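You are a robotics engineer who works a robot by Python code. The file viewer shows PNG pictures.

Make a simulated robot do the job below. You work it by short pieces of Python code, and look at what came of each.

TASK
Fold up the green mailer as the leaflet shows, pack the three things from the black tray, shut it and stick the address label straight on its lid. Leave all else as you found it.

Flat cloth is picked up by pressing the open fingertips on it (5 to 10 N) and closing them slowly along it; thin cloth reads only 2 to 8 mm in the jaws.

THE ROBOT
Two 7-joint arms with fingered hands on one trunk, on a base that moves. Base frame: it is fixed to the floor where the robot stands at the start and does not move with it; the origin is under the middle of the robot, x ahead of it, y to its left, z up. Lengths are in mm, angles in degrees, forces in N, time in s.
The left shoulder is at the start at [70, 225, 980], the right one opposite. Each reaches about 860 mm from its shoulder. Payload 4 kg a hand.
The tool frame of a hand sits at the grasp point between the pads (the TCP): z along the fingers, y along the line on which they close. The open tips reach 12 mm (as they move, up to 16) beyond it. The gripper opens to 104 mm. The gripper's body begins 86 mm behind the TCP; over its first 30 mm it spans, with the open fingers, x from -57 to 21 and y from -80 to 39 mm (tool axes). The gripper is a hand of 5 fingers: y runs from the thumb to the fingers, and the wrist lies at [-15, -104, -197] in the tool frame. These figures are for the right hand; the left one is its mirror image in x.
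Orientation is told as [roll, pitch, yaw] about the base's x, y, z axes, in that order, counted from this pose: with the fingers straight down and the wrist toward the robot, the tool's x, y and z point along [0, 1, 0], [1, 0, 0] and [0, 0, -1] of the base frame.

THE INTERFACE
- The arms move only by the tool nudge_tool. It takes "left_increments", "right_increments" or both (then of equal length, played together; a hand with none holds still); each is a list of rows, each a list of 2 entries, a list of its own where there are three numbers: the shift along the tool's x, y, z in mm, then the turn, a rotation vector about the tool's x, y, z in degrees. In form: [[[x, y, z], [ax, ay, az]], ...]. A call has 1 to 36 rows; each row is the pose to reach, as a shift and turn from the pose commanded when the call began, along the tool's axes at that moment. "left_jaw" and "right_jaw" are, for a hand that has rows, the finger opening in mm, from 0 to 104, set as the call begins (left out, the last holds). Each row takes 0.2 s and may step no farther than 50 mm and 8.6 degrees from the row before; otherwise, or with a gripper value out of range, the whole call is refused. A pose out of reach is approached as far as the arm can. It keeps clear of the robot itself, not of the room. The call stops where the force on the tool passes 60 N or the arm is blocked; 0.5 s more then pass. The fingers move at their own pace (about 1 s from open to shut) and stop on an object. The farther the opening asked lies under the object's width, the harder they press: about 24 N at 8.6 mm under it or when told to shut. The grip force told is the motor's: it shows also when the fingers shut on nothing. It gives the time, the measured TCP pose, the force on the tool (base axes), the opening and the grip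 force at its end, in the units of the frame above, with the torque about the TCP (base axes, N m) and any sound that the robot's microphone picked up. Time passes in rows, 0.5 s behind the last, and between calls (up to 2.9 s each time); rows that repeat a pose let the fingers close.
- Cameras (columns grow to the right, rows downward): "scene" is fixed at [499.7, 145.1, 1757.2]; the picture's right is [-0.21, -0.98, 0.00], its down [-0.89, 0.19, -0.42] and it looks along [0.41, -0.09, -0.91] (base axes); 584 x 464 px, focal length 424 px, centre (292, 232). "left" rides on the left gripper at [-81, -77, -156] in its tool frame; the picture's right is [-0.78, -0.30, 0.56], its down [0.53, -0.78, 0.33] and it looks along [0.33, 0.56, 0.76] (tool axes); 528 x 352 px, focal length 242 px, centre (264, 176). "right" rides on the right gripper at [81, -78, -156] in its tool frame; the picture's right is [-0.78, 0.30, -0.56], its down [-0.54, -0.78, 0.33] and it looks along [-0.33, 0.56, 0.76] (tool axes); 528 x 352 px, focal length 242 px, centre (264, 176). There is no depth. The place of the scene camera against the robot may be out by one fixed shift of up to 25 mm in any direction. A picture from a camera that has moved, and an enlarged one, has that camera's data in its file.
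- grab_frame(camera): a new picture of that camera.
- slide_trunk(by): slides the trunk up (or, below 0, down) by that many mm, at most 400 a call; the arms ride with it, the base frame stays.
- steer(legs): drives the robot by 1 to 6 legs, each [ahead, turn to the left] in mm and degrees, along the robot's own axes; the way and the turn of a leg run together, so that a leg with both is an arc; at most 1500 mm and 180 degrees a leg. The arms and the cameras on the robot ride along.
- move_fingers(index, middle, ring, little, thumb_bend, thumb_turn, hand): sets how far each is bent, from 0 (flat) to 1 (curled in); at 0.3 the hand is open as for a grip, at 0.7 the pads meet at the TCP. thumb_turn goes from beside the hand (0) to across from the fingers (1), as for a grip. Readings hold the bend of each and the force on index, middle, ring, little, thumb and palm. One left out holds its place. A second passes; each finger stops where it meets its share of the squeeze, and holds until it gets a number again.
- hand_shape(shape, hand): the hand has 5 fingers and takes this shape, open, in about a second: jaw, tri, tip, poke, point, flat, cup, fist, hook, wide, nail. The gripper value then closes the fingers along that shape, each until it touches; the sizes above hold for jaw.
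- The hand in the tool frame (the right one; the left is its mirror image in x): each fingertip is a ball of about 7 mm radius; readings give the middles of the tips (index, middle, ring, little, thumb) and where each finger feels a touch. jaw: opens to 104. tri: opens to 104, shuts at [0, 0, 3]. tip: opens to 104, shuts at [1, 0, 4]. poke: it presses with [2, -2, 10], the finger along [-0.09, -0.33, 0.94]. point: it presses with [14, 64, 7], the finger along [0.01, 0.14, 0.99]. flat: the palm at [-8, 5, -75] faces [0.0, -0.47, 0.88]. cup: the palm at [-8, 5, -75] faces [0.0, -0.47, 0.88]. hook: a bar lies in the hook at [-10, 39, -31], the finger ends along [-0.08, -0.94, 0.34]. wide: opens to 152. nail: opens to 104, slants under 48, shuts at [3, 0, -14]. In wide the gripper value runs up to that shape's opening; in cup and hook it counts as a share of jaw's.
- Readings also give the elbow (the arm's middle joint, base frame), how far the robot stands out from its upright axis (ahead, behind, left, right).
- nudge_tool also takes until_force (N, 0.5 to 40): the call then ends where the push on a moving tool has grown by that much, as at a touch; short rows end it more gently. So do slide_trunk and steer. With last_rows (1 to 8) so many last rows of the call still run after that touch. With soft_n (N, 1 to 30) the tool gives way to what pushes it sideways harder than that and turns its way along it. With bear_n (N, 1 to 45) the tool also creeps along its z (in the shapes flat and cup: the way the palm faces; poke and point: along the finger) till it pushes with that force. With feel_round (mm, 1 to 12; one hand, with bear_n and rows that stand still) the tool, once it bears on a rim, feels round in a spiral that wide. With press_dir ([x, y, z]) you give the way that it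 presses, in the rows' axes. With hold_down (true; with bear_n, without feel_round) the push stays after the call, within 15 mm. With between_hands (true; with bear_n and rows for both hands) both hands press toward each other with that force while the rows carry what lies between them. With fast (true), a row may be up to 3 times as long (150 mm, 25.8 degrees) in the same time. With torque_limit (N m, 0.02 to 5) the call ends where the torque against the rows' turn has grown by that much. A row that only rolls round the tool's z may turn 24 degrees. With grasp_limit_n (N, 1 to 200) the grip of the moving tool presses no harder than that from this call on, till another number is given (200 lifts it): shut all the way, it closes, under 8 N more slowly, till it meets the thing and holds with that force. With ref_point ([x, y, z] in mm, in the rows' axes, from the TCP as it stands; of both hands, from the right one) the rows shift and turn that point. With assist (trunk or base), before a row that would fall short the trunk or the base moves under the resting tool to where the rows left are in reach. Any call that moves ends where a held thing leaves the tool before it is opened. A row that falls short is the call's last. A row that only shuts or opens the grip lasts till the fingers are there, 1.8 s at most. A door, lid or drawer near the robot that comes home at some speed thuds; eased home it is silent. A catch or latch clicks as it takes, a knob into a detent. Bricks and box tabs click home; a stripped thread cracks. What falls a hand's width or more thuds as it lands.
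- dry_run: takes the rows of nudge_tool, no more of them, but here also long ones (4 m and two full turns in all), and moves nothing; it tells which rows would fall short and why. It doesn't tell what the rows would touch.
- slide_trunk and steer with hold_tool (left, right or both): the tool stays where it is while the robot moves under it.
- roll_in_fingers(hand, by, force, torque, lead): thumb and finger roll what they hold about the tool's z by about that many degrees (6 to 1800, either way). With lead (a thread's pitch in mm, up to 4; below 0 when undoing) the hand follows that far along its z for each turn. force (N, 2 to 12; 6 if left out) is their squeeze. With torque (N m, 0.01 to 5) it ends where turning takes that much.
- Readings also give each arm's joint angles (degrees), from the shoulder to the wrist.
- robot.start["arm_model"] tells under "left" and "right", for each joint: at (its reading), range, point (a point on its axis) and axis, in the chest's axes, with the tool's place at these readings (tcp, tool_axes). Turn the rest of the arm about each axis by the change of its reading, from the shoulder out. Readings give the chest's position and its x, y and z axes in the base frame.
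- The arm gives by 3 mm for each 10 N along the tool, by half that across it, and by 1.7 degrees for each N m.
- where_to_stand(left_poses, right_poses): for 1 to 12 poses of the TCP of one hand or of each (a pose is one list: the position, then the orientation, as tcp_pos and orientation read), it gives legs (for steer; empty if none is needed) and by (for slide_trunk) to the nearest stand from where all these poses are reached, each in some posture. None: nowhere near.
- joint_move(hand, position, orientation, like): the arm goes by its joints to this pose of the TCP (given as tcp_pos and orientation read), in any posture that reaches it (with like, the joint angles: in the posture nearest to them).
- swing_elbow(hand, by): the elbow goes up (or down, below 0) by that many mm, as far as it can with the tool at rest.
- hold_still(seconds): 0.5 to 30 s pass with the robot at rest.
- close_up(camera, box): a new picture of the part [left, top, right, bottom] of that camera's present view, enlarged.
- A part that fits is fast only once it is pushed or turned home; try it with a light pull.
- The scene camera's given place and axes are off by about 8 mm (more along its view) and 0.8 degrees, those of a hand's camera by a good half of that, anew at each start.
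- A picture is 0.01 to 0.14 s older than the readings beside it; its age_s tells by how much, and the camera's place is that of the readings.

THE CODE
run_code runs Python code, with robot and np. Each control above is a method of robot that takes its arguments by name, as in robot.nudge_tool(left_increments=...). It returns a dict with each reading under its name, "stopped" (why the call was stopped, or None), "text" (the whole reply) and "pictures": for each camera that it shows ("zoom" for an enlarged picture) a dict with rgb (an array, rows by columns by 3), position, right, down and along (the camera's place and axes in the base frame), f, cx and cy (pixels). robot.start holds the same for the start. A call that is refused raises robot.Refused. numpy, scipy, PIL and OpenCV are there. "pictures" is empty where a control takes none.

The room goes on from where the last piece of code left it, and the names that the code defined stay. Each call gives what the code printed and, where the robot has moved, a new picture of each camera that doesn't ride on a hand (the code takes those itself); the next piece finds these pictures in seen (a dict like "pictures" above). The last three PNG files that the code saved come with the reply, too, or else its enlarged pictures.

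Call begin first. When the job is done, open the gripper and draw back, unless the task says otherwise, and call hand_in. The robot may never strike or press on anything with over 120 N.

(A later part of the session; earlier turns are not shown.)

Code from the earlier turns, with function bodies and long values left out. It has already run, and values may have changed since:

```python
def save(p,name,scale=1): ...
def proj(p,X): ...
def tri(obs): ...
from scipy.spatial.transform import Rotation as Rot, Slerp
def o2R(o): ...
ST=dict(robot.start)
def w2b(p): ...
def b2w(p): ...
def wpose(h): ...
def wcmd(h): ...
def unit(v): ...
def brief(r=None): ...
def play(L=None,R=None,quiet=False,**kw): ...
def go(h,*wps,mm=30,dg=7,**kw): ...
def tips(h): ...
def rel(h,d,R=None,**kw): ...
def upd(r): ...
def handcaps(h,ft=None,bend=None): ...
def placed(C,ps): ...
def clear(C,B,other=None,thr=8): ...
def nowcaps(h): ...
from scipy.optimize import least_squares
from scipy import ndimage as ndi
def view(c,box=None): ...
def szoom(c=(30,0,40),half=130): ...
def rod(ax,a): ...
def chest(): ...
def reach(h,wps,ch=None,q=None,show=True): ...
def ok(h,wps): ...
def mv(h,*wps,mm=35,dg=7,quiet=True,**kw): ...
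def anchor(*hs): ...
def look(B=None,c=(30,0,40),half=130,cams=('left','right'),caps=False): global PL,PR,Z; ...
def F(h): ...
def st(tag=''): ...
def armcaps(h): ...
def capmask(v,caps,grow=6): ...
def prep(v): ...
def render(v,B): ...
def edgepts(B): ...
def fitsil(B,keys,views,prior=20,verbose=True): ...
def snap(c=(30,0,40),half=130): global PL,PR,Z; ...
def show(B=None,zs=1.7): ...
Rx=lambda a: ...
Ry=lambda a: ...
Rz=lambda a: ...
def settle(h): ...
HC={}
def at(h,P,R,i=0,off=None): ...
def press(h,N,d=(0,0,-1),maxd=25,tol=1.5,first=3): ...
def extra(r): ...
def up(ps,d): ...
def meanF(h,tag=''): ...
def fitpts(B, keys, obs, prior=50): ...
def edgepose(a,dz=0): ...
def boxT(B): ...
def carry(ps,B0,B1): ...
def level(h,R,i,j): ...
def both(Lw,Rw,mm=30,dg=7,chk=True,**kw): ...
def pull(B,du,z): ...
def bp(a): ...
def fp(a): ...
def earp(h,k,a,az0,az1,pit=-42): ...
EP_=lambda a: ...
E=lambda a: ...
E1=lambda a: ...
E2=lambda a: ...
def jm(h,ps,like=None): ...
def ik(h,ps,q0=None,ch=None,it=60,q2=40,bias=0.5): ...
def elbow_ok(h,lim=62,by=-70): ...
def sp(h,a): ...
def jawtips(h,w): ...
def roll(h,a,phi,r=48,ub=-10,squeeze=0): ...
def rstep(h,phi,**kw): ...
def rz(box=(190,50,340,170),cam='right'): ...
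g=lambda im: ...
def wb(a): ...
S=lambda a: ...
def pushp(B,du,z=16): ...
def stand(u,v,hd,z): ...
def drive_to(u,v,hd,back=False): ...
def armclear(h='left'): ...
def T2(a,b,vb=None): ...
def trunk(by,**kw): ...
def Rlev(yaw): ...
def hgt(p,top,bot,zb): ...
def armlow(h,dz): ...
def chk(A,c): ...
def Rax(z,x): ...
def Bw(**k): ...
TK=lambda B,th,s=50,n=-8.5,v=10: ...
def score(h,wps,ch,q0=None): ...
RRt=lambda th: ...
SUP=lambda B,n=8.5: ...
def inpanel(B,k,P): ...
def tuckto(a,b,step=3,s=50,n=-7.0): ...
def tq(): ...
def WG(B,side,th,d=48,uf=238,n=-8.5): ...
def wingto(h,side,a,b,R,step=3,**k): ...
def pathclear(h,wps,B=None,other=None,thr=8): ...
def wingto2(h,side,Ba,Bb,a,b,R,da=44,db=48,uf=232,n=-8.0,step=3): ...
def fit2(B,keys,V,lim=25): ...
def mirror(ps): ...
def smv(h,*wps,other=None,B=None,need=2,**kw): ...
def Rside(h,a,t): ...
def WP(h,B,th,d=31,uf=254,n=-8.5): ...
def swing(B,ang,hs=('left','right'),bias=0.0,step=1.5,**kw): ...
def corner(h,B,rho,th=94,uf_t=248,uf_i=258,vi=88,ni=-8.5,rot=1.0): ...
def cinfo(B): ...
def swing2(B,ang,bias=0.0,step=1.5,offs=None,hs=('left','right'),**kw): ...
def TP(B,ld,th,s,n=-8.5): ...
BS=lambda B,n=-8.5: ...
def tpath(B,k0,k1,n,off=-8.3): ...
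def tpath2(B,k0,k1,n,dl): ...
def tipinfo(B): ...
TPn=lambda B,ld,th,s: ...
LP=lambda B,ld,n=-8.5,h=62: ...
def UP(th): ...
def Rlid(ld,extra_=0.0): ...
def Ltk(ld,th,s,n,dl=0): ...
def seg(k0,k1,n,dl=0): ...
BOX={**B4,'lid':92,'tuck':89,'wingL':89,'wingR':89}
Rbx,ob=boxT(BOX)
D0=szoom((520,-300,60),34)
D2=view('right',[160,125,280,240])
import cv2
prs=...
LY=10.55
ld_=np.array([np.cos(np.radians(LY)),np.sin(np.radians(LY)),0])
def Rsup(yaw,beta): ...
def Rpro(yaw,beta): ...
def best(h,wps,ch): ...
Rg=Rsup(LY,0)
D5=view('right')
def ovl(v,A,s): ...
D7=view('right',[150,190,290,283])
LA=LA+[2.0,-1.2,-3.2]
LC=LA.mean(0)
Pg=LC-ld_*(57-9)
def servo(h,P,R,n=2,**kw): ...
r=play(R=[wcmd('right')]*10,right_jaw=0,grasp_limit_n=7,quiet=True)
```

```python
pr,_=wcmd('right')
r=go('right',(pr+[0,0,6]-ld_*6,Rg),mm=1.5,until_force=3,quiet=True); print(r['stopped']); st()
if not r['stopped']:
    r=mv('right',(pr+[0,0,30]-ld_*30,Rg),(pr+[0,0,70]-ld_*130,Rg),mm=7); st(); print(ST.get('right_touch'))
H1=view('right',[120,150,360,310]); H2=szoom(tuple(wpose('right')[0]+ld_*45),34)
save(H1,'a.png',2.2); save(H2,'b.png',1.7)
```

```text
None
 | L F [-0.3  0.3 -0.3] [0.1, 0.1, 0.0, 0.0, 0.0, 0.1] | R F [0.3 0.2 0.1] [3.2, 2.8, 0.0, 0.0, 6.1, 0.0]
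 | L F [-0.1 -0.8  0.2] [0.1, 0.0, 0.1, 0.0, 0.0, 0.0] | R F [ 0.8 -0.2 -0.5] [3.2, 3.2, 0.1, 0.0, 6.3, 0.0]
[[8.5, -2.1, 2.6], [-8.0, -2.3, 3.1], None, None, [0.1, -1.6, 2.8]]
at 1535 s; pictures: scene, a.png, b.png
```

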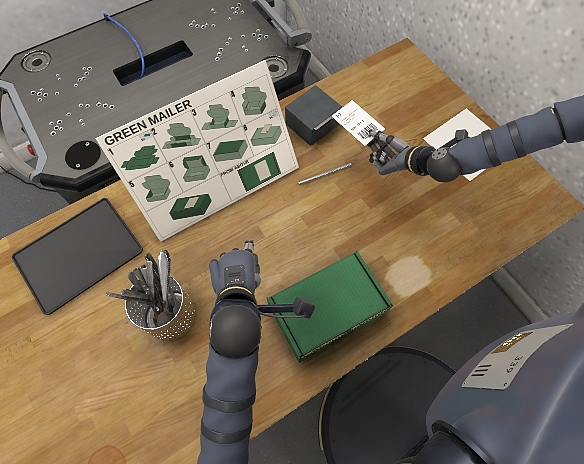

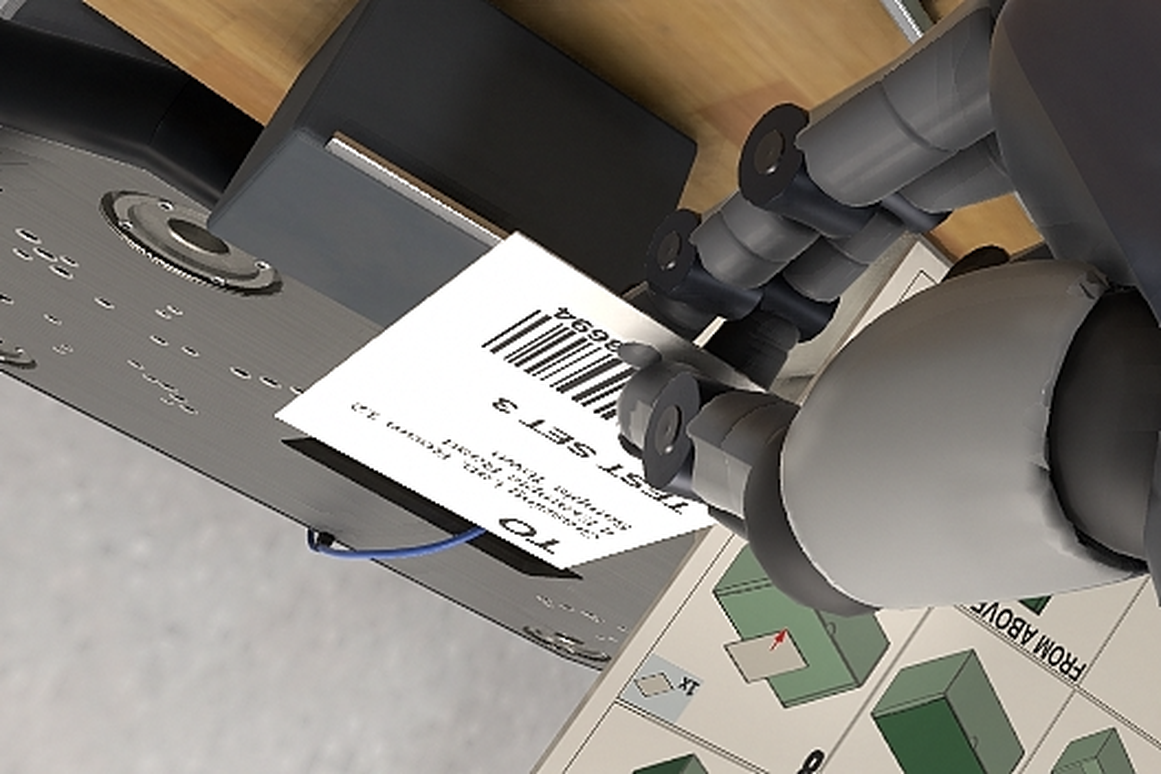

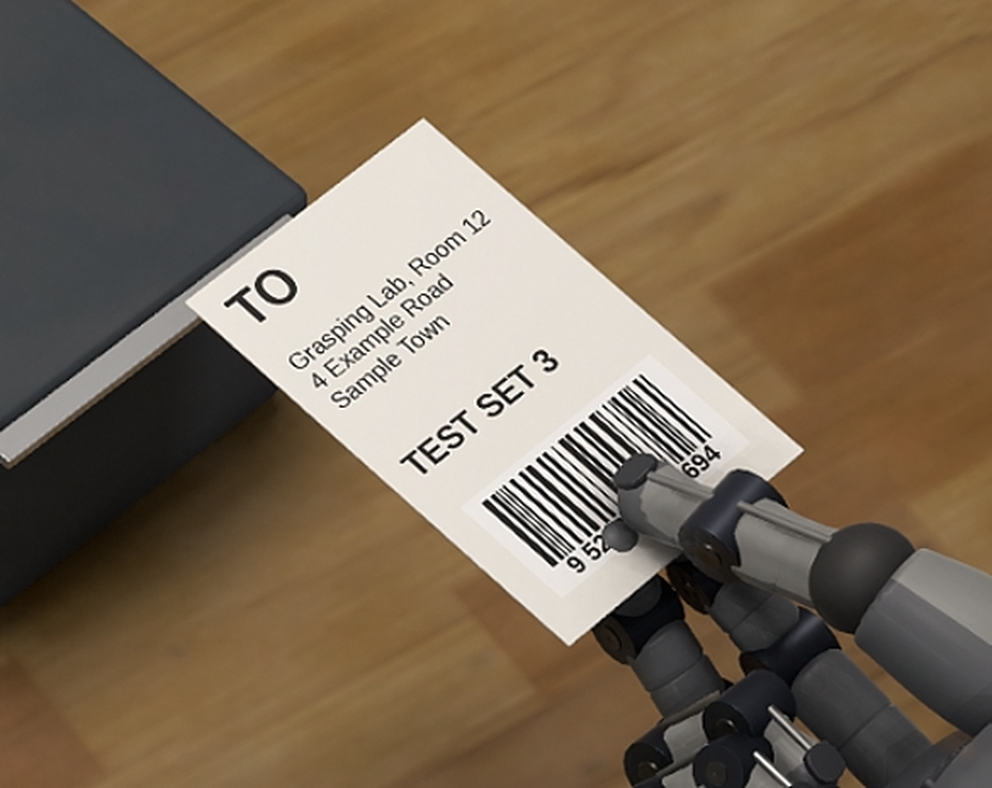

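```python
LCN={'farL':(57,37.7),'farR':(57,-37.7),'nearR':(-57,-37.7),'nearL':(-57,37.7)}
def fitlabel(obs,P0,R0):
    def rs(x):
        R=Rot.from_rotvec(np.radians(x[3:])).as_matrix()@R0;P=P0+x[:3]
        return np.concatenate([(proj(v,w2b(P+R@np.array([*LCN[k],0.])))-np.array(q)/s)/v['f']*np.linalg.norm(w2b(P)-v['position'])*w for v,s,w,D in obs for k,q in D.items()])
    s=least_squares(rs,np.zeros(6)); R=Rot.from_rotvec(np.radians(s.x[3:])).as_matrix()@R0
    print('label',np.round(P0+s.x[:3],1),'rpy',np.round(Rot.from_matrix(R).as_euler('xyz',degrees=True),1),'res mm',np.round(abs(s.fun).max(),2)); return P0+s.x[:3],R
pr,Rr_=wpose('right')
oh=(H1,2.2,1,{'nearR':(516,231),'farR':(275,414),'farL':(563,569)}); os_=(H2,1.7,1,{'farL':(185,300),'farR':(424,118),'nearR':(804,450),'nearL':(569,646)})
for ob_ in([oh],[os_],[oh,os_]):
    P,R=fitlabel(ob_,pr+ld_*48+[0,0,10],Rz(LY)@Ry(-10))
LT=(Rr_.T@(P-pr),Rr_.T@R); print(LT)
cp,cR=chest()
def layPose(beta,gap=0,du=0,dv=0,dyaw=0,droll=0):
    Rl=Rbx@Rz(dyaw)@Ry(beta)@Rx(droll); far=ob+Rbx@[57+du,-20.2+dv,73.5+gap]; P=far-Rl@[57,0,0]
    R=Rl@LT[1].T; return (P-R@LT[0],R)
for b in(10,14,18,22):
    print(b,clear(placed(HC['right'],layPose(b)),BOX,thr=30)[:3],clear(placed(handcaps('right'),layPose(b)),BOX,thr=30)[:3])
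for back,turn in[(190,0),(260,0),(190,-10),(260,-12)]:
    ch=(cp+cR@[-back,0,0]+[0,0,60],Rz(turn)@cR); print(back,turn,np.round(ch[0]),score('right',[layPose(16,60),layPose(16)],ch,ST['right_joint angles']))
```

```text
label [ 361.2 -302.9  152.2] rpy [ 2.3 -4.9 12.1] res mm 0.0
label [ 363.4 -301.8  150. ] rpy [ 1.1 -5.4 11.5] res mm 0.13
label [ 363.1 -301.5  150.9] rpy [ 1.5 -5.6 11.9] res mm 0.84
(array([-0.48, -6.3 , 47.43]), array([[-0.02, -1.  ,  0.02],
       [-0.1 , -0.02, -0.99],
       [ 0.99, -0.02, -0.1 ]]))
10 [('front', 'idx2', -9.5), ('lid', 'mid2', -9.5), ('tuck', 'mid2', -9.1)] [('front', 'mid2', -7.6), ('lid', 'mid2', -1.7), ('tuck', 'mid2', -1.7)]
14 [('front', 'mid2', -8.5), ('lid', 'mid2', -2.1), ('tuck', 'mid2', -2.1)] [('front', 'mid2', 0.2), ('lid', 'mid2', 6.7), ('tuck', 'mid2', 6.7)]
18 [('front', 'mid2', 0.3), ('lid', 'mid2', 6.3), ('tuck', 'mid2', 6.3)] [('front', 'mid2', 8.9), ('lid', 'mid2', 15.3), ('tuck', 'mid2', 15.3)]
22 [('front', 'mid2', 9.0), ('lid', 'mid2', 15.1), ('tuck', 'mid2', 15.1)] [('front', 'mid1', 17.6), ('lid', 'mid2', 23.9), ('tuck', 'mid2', 23.9)]
190 0 [-523. -109.  545.] [(0, 25, 6, 3), (0, 24, 2, 1)]
260 0 [-593. -115.  545.] [(0, 23, 2, 0), (0, 20, 2, -3)]
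190 -10 [-523. -109.  545.] [(0, 15, 2, -8), (0, 13, 2, -10)]
260 -12 [-593. -115.  545.] [(0, 7, 2, -16), (0, 4, 2, -19)]
at 1535 s; pictures: none, as the robot has not moved
```

```python
trunk(70)
r=upd(robot.steer(legs=[[-190,0],[0,8]])); extra(r); anchor(); brief(r); print(chest()[0],ST.get('right_touch'))
HC['right']=handcaps('right')
BETA=20
RLP=Rbx@o2R([0,-8,-65])
def onlabel(P,R,x,y=0,n=7): return P+R@np.array([x,y,n])
ps=layPose(BETA); Pl_,Rl_=ps[0]+ps[1]@LT[0],ps[1]@LT[1]
pL=at('left',onlabel(Pl_,Rl_,47),RLP)
print(clear(placed(HC['left'],pL),BOX,placed(HC['right'],ps),thr=20),score('left',[pL],chest(),ST['left_joint angles']),score('right',[layPose(BETA,70),ps],chest(),ST['right_joint angles']))
smv('right',layPose(BETA-5,90),layPose(BETA,22),other=nowcaps('left'),mm=14,dg=3); brief()
H1=view('right',[120,150,360,310]); H2=szoom((36,-5,75),62)
save(H1,'a.png',2.2); save(H2,'b.png',2)
```

```text
L p=[-99.  182.7 299.9] o=[  0.2  -9.9 -14.9] F=[ 0.8 -0.2  0.2] ff=[0.0, 0.0, 0.0, 0.0, 0.0, 0.0] w=0.1 q=[ 18  42 -18 129  43 -76  15]
R p=[ 146.7 -235.6  213.8] o=[-80.5  89.8 118.2] F=[-1.4 -0.4  0.2] ff=[3.4, 3.1, 0.0, 0.0, 6.5, 0.0] w=0.2 q=[  78   53 -119  102    1  -41  -77]
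[-528.56 -109.18  552.6 ] [[9.9, -1.5, 4.0], [-8.7, -2.8, 3.3], None, None, [0.2, -1.7, 4.1]]
[('back', 'idx3', 17.6), ('lid', 'idx3', 3.5)] [(0, 29, 4, 6)] [(0, 27, 6, 12), (0, 31, 6, 11)]
right path []
L p=[-98.8 182.6 299.8] o=[  0.2  -9.9 -14.9] F=[-0.4 -0.3 -0.3] ff=[0.0, 0.0, 0.0, 0.0, 0.1, 0.0] w=0.1 q=[ 18  42 -18 129  43 -77  15]
R p=[ -5.8 -18.9 129.1] o=[  3.5  64.6 179.4] F=[ 0.5 -0.1 -0.6] ff=[3.6, 3.1, 0.0, 0.1, 6.6, 0.0] w=0.2 q=[  68    9 -107   88   40  -80  -70]
at 1545 s; pictures: scene, a.png, b.png
```

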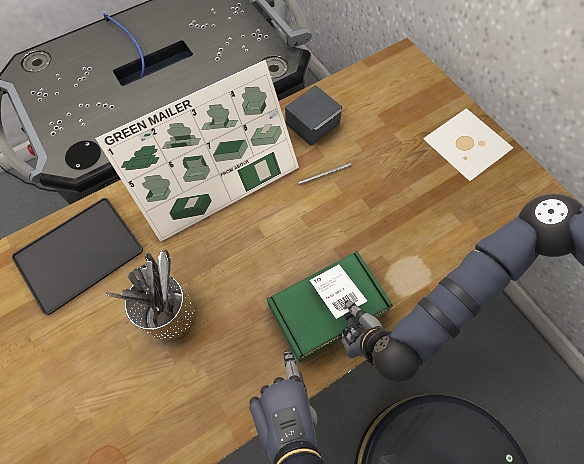

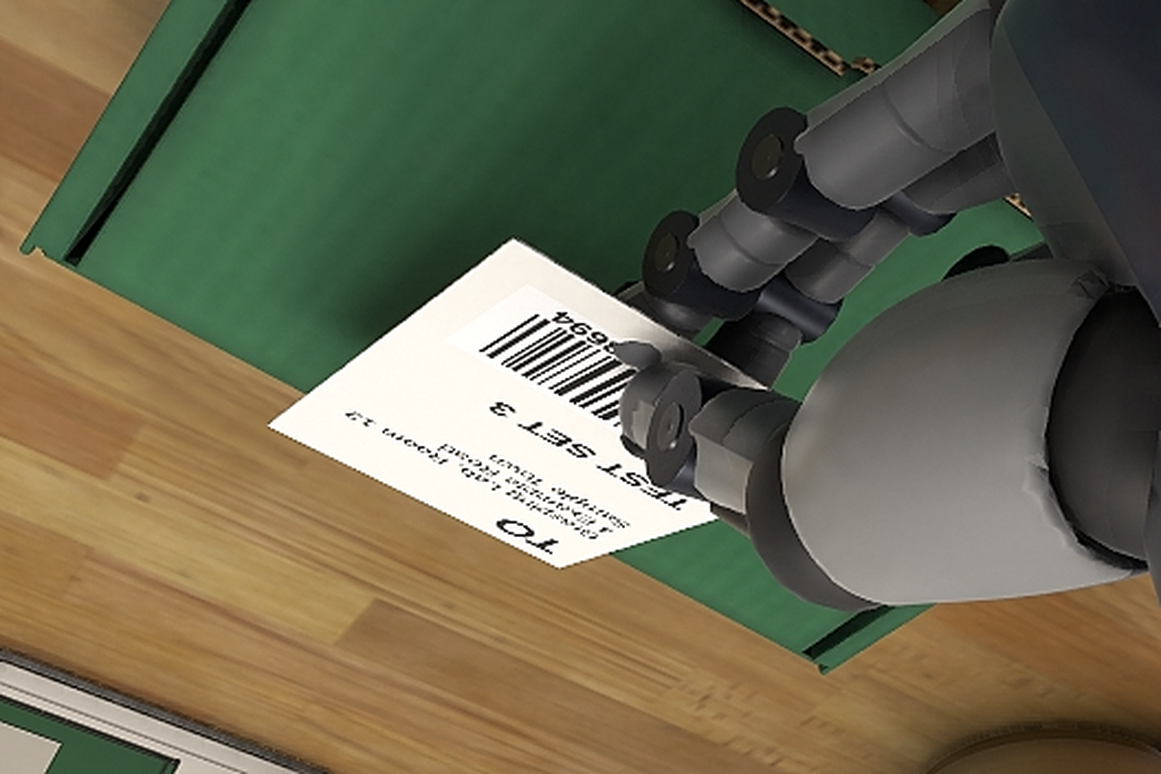

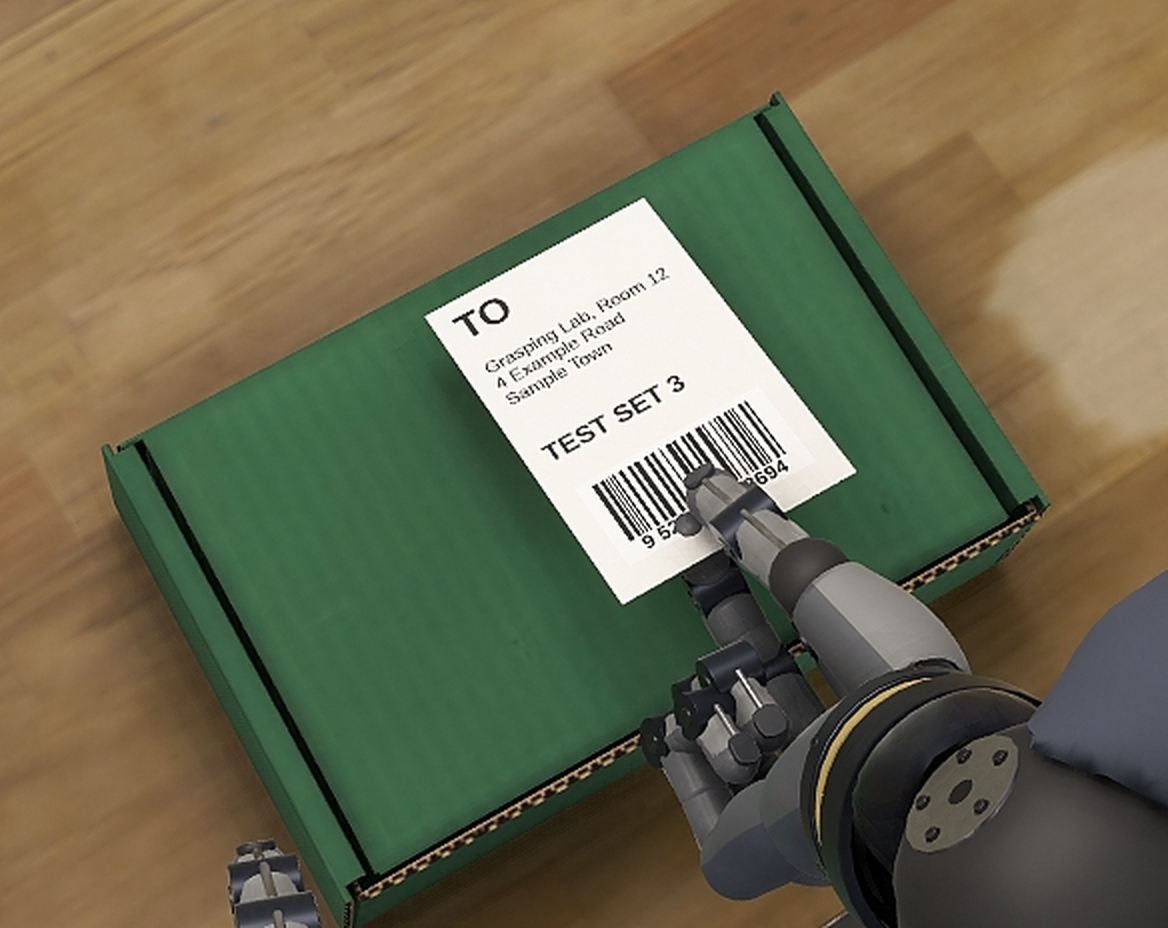

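```python
BC={'bl':(74.85,119.7),'br':(74.85,-119.7),'fr':(-74.85,-119.7),'fl':(-74.85,119.7)}
def fitbox(obs,zt=73.5):
    def rs(x): return np.concatenate([(proj(v,w2b(np.array([x[0],x[1],0])+Rz(x[2])@np.array([*BC[k],zt])))-np.array(q)/s)/v['f']*np.linalg.norm(w2b(ob)-v['position']) for v,s,D in obs for k,q in D.items()])
    s=least_squares(rs,[BOX['u'],BOX['v'],BOX['yaw']]); print('box',s.x.round(2),'res',s.fun.round(1)); return s.x
bs=fitbox([(H2,2,{'bl':(103,447),'br':(779,92),'fr':(1049,503),'fl':(345,885)})]); bh=fitbox([(H1,2.2,{'br':(22,250),'bl':(824,673)})])
pr,Rr_=wpose('right')
oh=(H1,2.2,1,{'nearR':(513,239),'farR':(268,426),'farL':(560,568)}); os_=(H2,2,1,{'farL':(425,316),'farR':(643,198),'nearR':(857,472),'nearL':(622,605)})
def relinfo(P,R,b):
    Rb_=Rz(b[2]);o=np.array([b[0],b[1],0]);print('  far edge L/R',[np.round(Rb_.T@(P+R@[57,y,0]-o),1) for y in(37.7,-37.7)],'rel ypr',np.round(Rot.from_matrix(Rb_.T@R).as_euler('ZYX',degrees=True),2))
for ob_,b in(([oh],bh),([os_],bs),([oh,os_],bs)):
    P,R=fitlabel(ob_,pr+Rr_@LT[0],Rr_@LT[1]); relinfo(P,R,b)
```

```text
box [38.42 -2.44 -3.65] res [-0.7 -2.1  1.  -1.3  0.8 -1.1 -0.9  3.7]
box [39.54 -1.47 -3.66] res [-0.5 -0.3  0.5  0.9]
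label [ 41.7 -21.9 116.9] rpy [-1.  19.4 -3.2] res mm 0.0
  far edge L/R [array([56.7, 17.9, 97.3]), array([ 57.8, -57.5,  98.6])] rel ypr [ 0.49 19.44 -1.04]
label [ 40.  -19.5 118.4] rpy [-2.1 19.5 -4. ] res mm 0.12
  far edge L/R [array([56.1, 20.5, 98.1]), array([ 56.7, -54.9, 100.6])] rel ypr [-0.3  19.5  -2.09]
label [ 41.1 -20.9 116.3] rpy [-2.  19.1 -3.5] res mm 2.15
  far edge L/R [array([57.1, 19.5, 96.4]), array([ 58.2, -55.8,  98.8])] rel ypr [ 0.15 19.11 -1.96]
at 1545 s; pictures: none, as the robot has not moved
```

```python
BOX.update(u=38.4,v=-2.4,yaw=-3.65); Rbx,ob=boxT(BOX)
def correct(P,R,gap,beta=19.5):
    Rd=Rbx@Ry(beta); far=ob+Rbx@[57,-20.2,73.5+gap]; Pd=far-Rd@[57,0,0]; Q=Rd@R.T; pc,Rc=wcmd('right'); return (Pd+Q@(pc-P),Q@Rc)
R=Rot.from_rotvec(np.radians(0.3)*R[:,0]).as_matrix()@R
tg=correct(P,R,5)
r=mv('right',tg,mm=3,dg=0.5); st()
H1=view('right',[120,150,360,310]); H2=szoom((36,-5,75),62)
def corners(v,s,P,R,keys):
    """refine the label's corners by fitting its white edges"""
    g_=v['rgb'].astype(float).min(2); out={}; ks=list(LCN); C={k:proj(v,w2b(P+R@np.array([*LCN[k],0.]))) for k in ks}; cen=np.mean(list(C.values()),0); Ls={}
    for a,b in zip(ks,ks[1:]+ks[:1]):
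        d=C[b]-C[a];n=unit(np.array([d[1],-d[0]]));n*=np.sign(n@(C[a]-cen));pts=[]
        for f in np.linspace(.04,.96,60):
            t=np.arange(-9,9.01,.25);Q=C[a]+d*f+t[:,None]*n
            if Q.min()<1 or Q[:,0].max()>g_.shape[1]-2 or Q[:,1].max()>g_.shape[0]-2: continue
            y=ndi.map_coordinates(g_,[Q[:,1]-.5,Q[:,0]-.5],order=1)
            if y[-4:].max()>140 or y.max()<185: continue
            th=(y.max()+y[-4:].mean())/2;i=np.where(y>th)[0][-1];pts.append(Q[i]+(y[i]-th)/(y[i]-y[i+1])*.25*n)
        pts=np.array(pts,np.float32)
        if len(pts)>=6: Ls[(a,b)]=cv2.fitLine(pts,cv2.DIST_WELSCH,0.5,.001,.001).ravel()
    for k in keys:
        l=[x for kk,x in Ls.items() if k in kk]
        if len(l)==2:
            t=np.linalg.solve(np.c_[l[0][:2],-l[1][:2]],l[1][2:]-l[0][2:]); out[k]=(l[0][2:]+t[0]*l[0][:2])*s
    return out
Rd=Rbx@Ry(19.5); Pd=ob+Rbx@[57,-20.2,78.5]-Rd@[57,0,0]
ch_=corners(H1,2.2,Pd,Rd,['nearR','farR','farL']); cs_=corners(H2,2,Pd,Rd,list(LCN)); print(ch_,cs_)
LP3=lambda P,R:np.array([P+R@np.array([*LCN[k],0.]) for k in LCN])
save(ovl(H1,LP3(Pd,Rd),2.2),'a.png'); save(ovl(H2,LP3(Pd,Rd),2),'b.png')
```

```text
| L F [-0.2  0.5  0.1] [0.0, 0.0, 0.1, 0.0, 0.0, 0.0] | R F [-0.2  0.2 -0.2] [3.6, 3.0, 0.0, 0.1, 6.6, 0.1]
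{'nearR': array([514.46, 236.64], dtype=float32), 'farR': array([267.71, 424.68], dtype=float32), 'farL': array([559.13, 569.31], dtype=float32)} {'farL': array([432.76, 327.41], dtype=float32), 'farR': array([649.69, 216.78], dtype=float32), 'nearR': array([856.25, 486.34], dtype=float32), 'nearL': array([624.54, 611.02], dtype=float32)}
at 1547 s; pictures: scene, a.png, b.png
```

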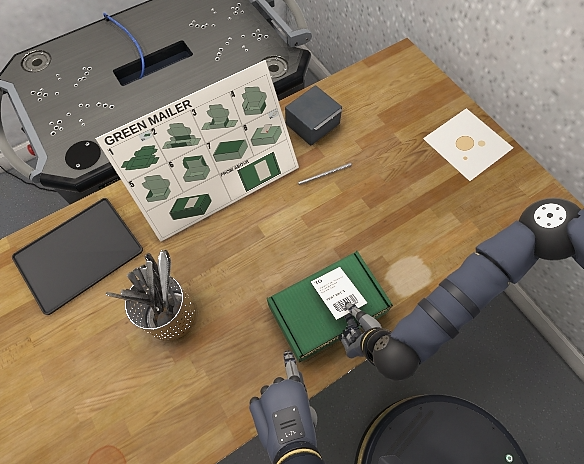

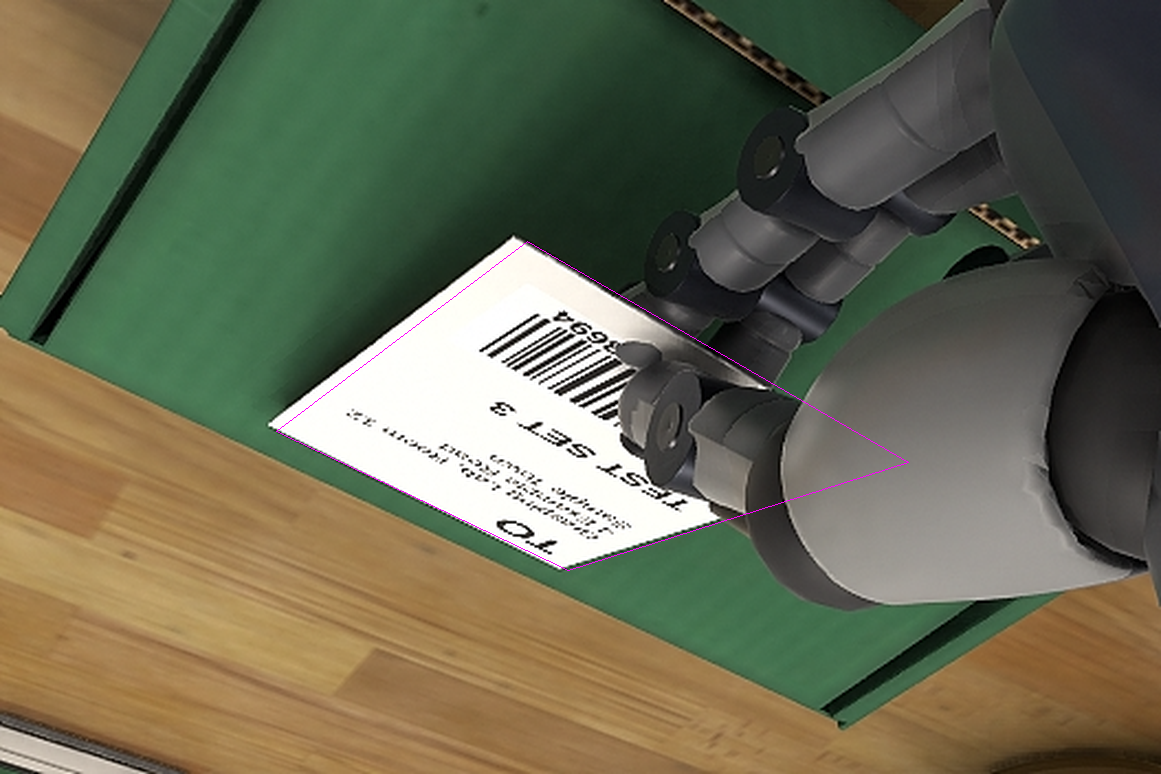

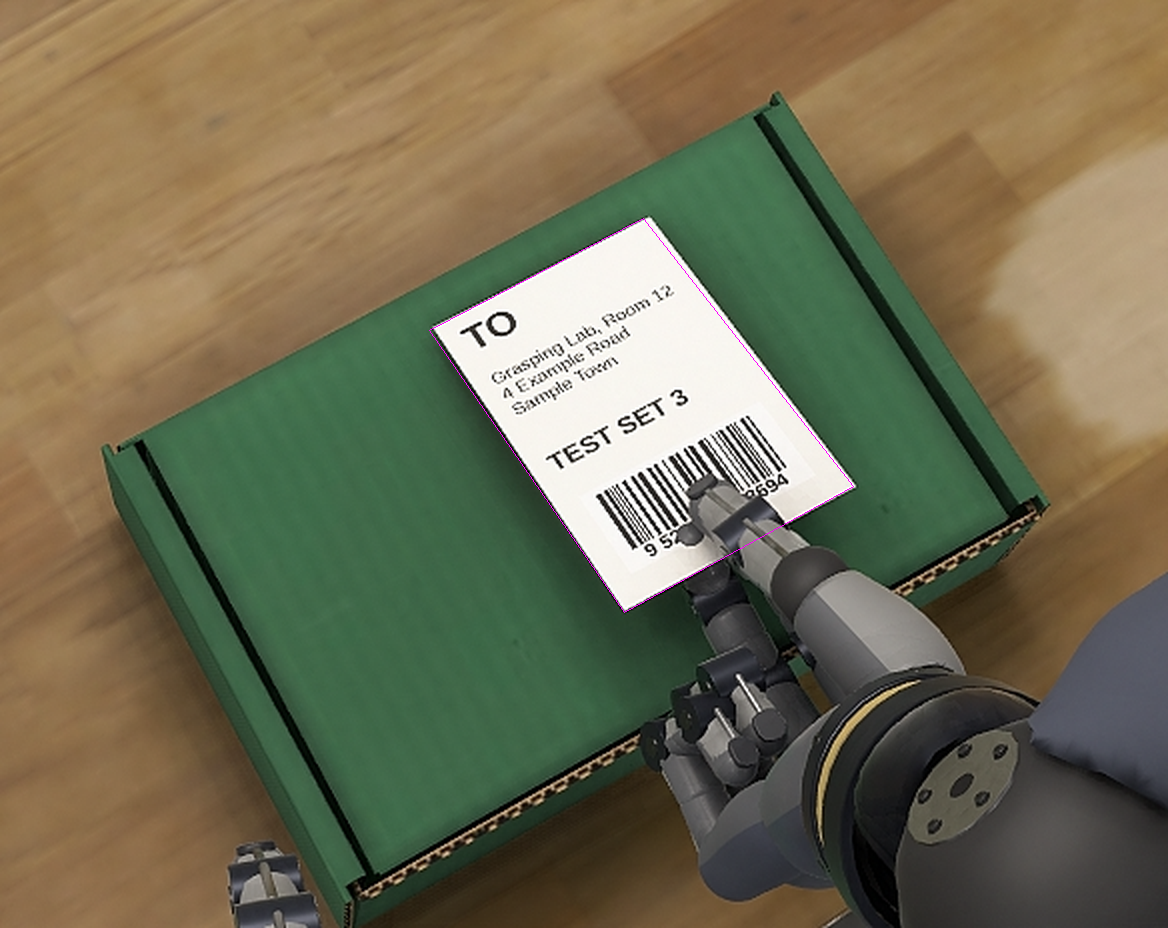

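```python
settle('left'); Pd0=ob+Rbx@[57,-20.2,73.5]-Rd@[57,0,0]
PF=onlabel(Pd0,Rd,44)
smv('left',at('left',PF+[-30,130,130],Rbx@o2R([0,-8,-45])),at('left',PF+[0,10,50],RLP),at('left',PF+[0,0,14],RLP),other=nowcaps('right'),mm=22); armlow('left',0)
def labnow(P,R,tag=''):
    global H1,H2,H3
    H1=view('right',[120,150,360,310]); H2=szoom((36,-5,75),62)
    ch_=corners(H1,2.2,P,R,['nearR','farR','farL']); cs_=corners(H2,2,P,R,list(LCN))
    P,R=fitlabel([(H1,2.2,1,ch_),(H2,2,1,cs_)],P,R); print(tag,end=''); relinfo(P,R,(BOX['u'],BOX['v'],BOX['yaw'])); return P,R
P,R=labnow(Pd,Rd,'0')
for k in range(3):
    r=rel('right',[0,0,-2.2],mm=0.7,quiet=True); P,R=labnow(P+[0,0,-2],R,str(k+1)); st(); print(wpose('right')[0])
save(view('left',[140,60,420,247]),'a.png',2.2); save(ovl(H2,LP3(Pd0,Rd),2),'b.png')
```

```text
left path []
left elbow [-266.  194.  340.] [('back', 'idx3', 29.5), ('lid', 'idx3', 18.4)]
label [ 40.2 -23.7  96.3] rpy [-0.6 19.4 -3.4] res mm 1.26
0  far edge L/R [array([56.6, 16.8, 77. ]), array([ 57.2, -58.6,  77.8])] rel ypr [ 0.28 19.42 -0.64]
label [ 40.8 -24.2  94.5] rpy [-1.9 19.5 -3.7] res mm 2.65
1  far edge L/R [array([57.1, 16. , 74.3]), array([ 57.9, -59.3,  76.7])] rel ypr [-0.07 19.46 -1.92]
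 | L F [-1.  -0.8 -0.6] [0.1, 0.0, 0.0, 0.0, 0.1, 0.0] | R F [0.  0.7 0.1] [3.4, 3.0, 0.0, 0.0, 6.2, 0.1]
[ -6.73 -21.19 109.  ]
label [ 39.6 -24.2  94.2] rpy [-1.7 19.4 -3.7] res mm 2.08
2  far edge L/R [array([56. , 16. , 74.2]), array([ 56.7, -59.4,  76.3])] rel ypr [-0.04 19.43 -1.65]
 | L F [-0.5  0.6  0.3] [0.0, 0.0, 0.0, 0.0, 0.0, 0.0] | R F [-0.4  0.5 -0.8] [3.5, 3.0, 0.0, 0.1, 6.2, 0.0]
[ -7.03 -21.72 107.2 ]
label [ 41.3 -25.4  91.5] rpy [-0.9 18.5 -4.6] res mm 2.65
3  far edge L/R [array([58.8, 14.1, 72.9]), array([ 58. , -61.3,  74. ])] rel ypr [-0.96 18.5  -0.91]
 | L F [-0.8  1.  -0.5] [0.1, 0.1, 0.0, 0.0, 0.0, 0.0] | R F [-0.3 -0.9  0.4] [3.3, 3.0, 0.0, 0.0, 6.4, 0.1]
[ -5.05 -21.26 105.6 ]
at 1554 s; pictures: scene, a.png, b.png
```

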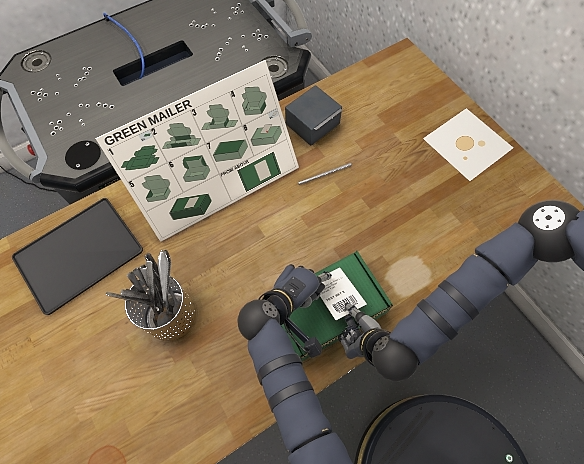

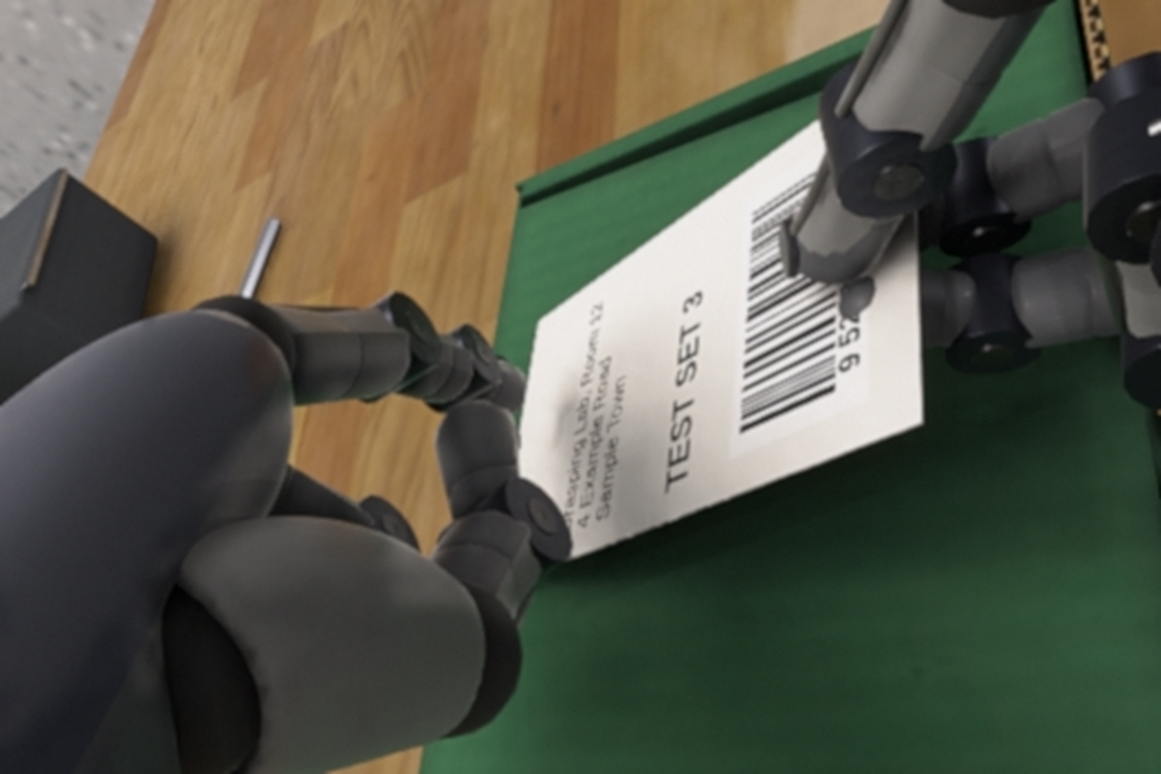

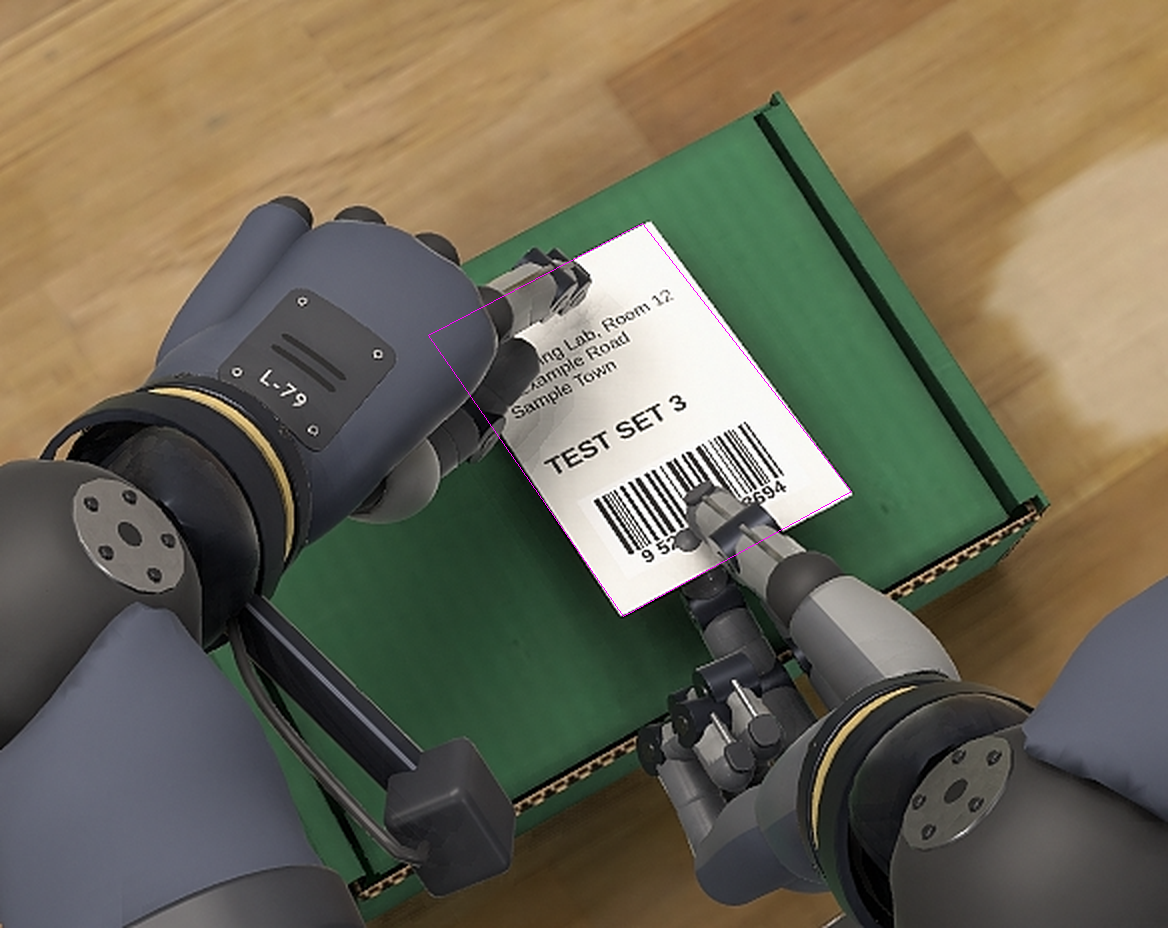

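```python
r=go('left',at('left',PF+[0,0,3.5],RLP),mm=2.5,quiet=True)
for k in range(14):
    r=rel('left',[0,0,-0.7],mm=0.7,quiet=True); f=ST['left_finger forces'][0]; print(k,tips('left')[0].round(1),f,ST['right_finger forces'])
    if f>1.3: break
st(); P,R=labnow(P,R)
save(view('left',[140,60,420,247]),'a.png',2.2); save(ovl(H2,LP3(Pd0,Rd),2),'b.png')
```

```text
0 [ 83.7 -26.9  88.6] 0.1 [3.4, 3.0, 0.0, 0.1, 6.3, 0.0]
1 [ 83.9 -26.   86.1] 0.0 [3.5, 3.1, 0.1, 0.1, 6.4, 0.0]
2 [ 82.9 -27.8  86.1] 0.0 [2.8, 3.1, 0.0, 0.0, 5.8, 0.0]
3 [ 84.1 -25.1  86.1] 0.1 [2.9, 3.0, 0.0, 0.1, 5.9, 0.1]
4 [ 84.1 -25.2  86.1] 0.0 [2.9, 3.0, 0.1, 0.0, 5.9, 0.0]
5 [ 84.2 -25.1  85.4] 0.3 [2.7, 3.2, 0.0, 0.1, 6.0, 0.0]
6 [ 84.4 -26.2  85. ] 0.3 [2.7, 3.3, 0.0, 0.1, 6.0, 0.0]
7 [ 84.3 -25.9  82.9] 0.8 [2.6, 3.4, 0.0, 0.0, 6.0, 0.0]
8 [ 84.5 -25.9  82.6] 0.9 [2.7, 3.4, 0.1, 0.0, 5.9, 0.1]
9 [ 85.9 -28.4  83.2] 1.3 [2.7, 3.4, 0.0, 0.1, 6.0, 0.1]
10 [ 85.1 -26.6  82.7] 2.2 [2.8, 3.6, 0.1, 0.1, 5.9, 0.0]
 | L F [0.3 0.1 2.7] [2.2, 0.0, 0.1, 0.0, 0.0, 0.1] | R F [ 0.4  0.2 -0.3] [2.8, 3.6, 0.1, 0.1, 5.9, 0.0]
label [ 41.5 -23.6  91.5] rpy [-1.  18.6 -2.4] res mm 2.7
  far edge L/R [array([57.4, 17.9, 72.7]), array([ 59.4, -57.5,  74. ])] rel ypr [ 1.21 18.56 -1.01]
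at 1561 s; pictures: scene, a.png, b.png
```

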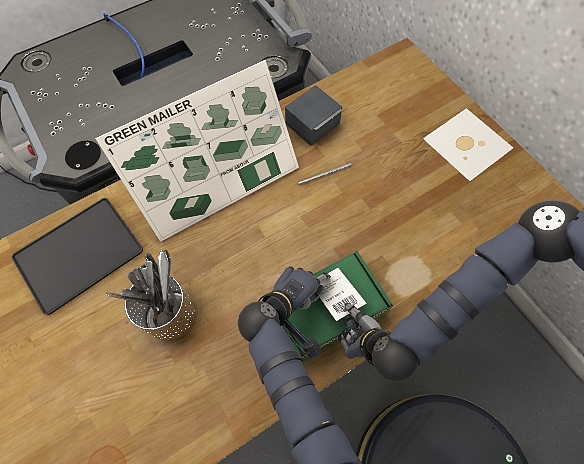

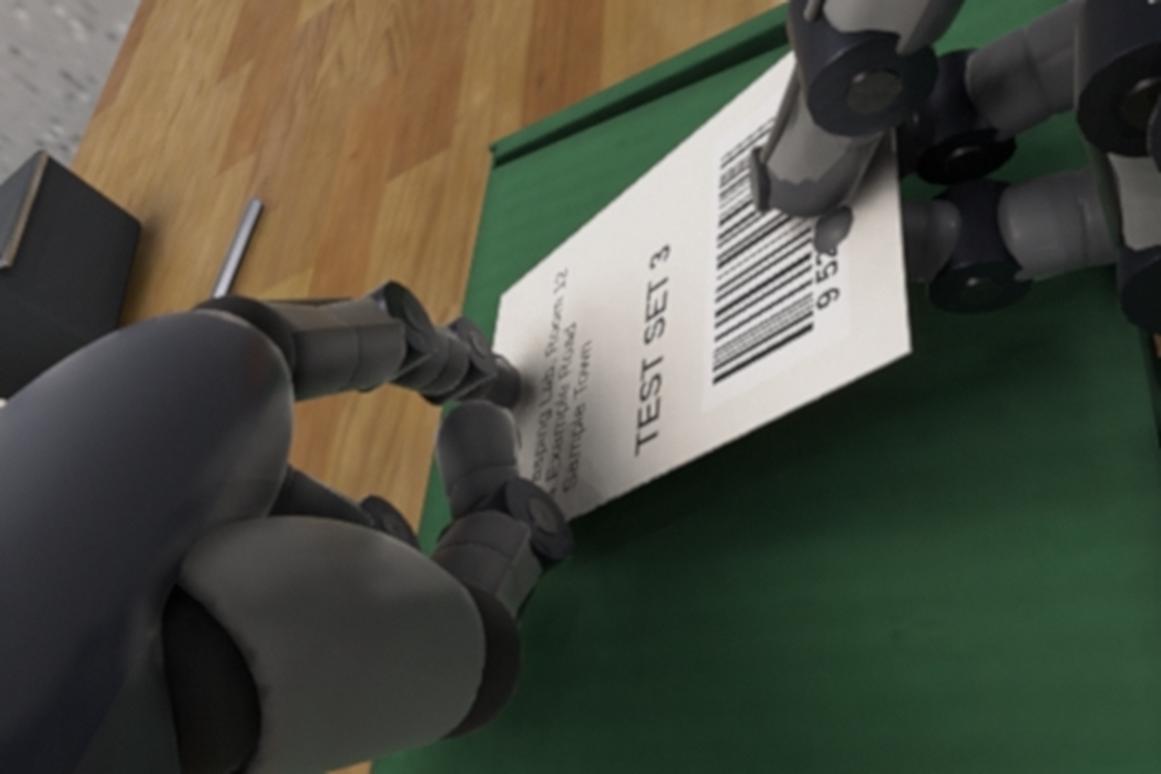

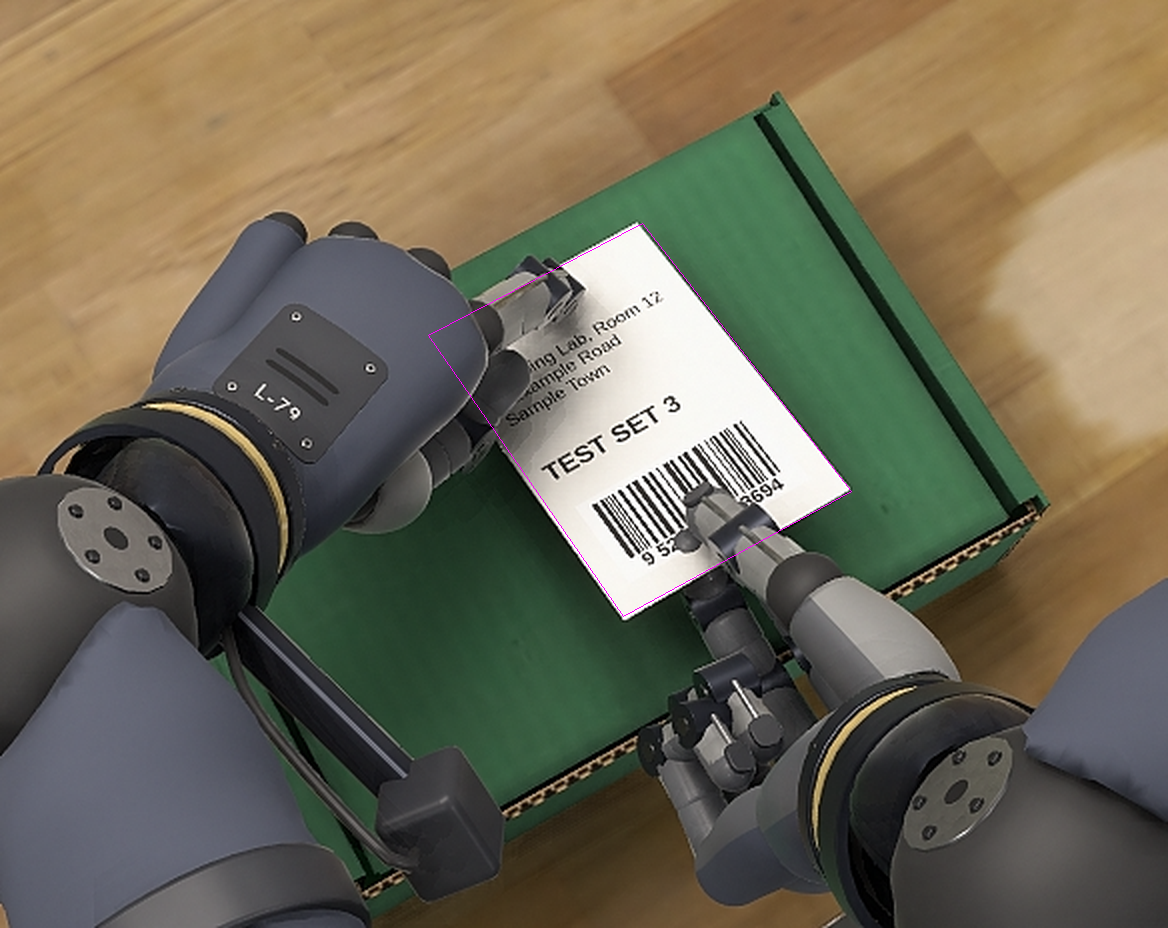

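```python
r=rel('right',Rbx@[0,1.6,0],mm=0.5,quiet=True); P,R=labnow(P,R,'trim')
r=play(R=[wcmd('right')]*6,right_jaw=9,quiet=True); st('open'); print(ST['right_fingertips'][0],ST['right_fingertips'][4]); P,R=labnow(P,R,'open')
print(clear(nowcaps('right'),BOX,thr=20))
save(view('left',[140,60,420,247]),'a.png',2.2); save(ovl(H2,LP3(Pd0,Rd),2),'b.png')
```

```text
label [ 40.4 -22.5  92.9] rpy [-0.8 18.6 -2.6] res mm 2.02
trim  far edge L/R [array([56.5, 18.7, 74.3]), array([ 58.2, -56.7,  75.3])] rel ypr [ 1.03 18.58 -0.84]
open | L F [ 0.5 -0.5  2.9] [2.7, 0.2, 0.1, 0.0, 0.1, 0.0] | R F [ 0.2  0.1 -0.6] [0.2, 0.3, 0.0, 0.0, 0.1, 0.1]
[9.5, 10.1, 4.2] [0.4, -11.3, 3.5]
label [ 39.6 -22.1  88.9] rpy [-2.1 16.3 -3.2] res mm 0.71
open  far edge L/R [array([56.5, 18.5, 71.6]), array([ 57.8, -56.8,  74.2])] rel ypr [ 0.42 16.28 -2.09]
[('front', 'mid2', 8.1), ('lid', 'mid2', 14.2), ('tuck', 'mid2', 14.2)]
at 1564 s; pictures: scene, a.png, b.png
```

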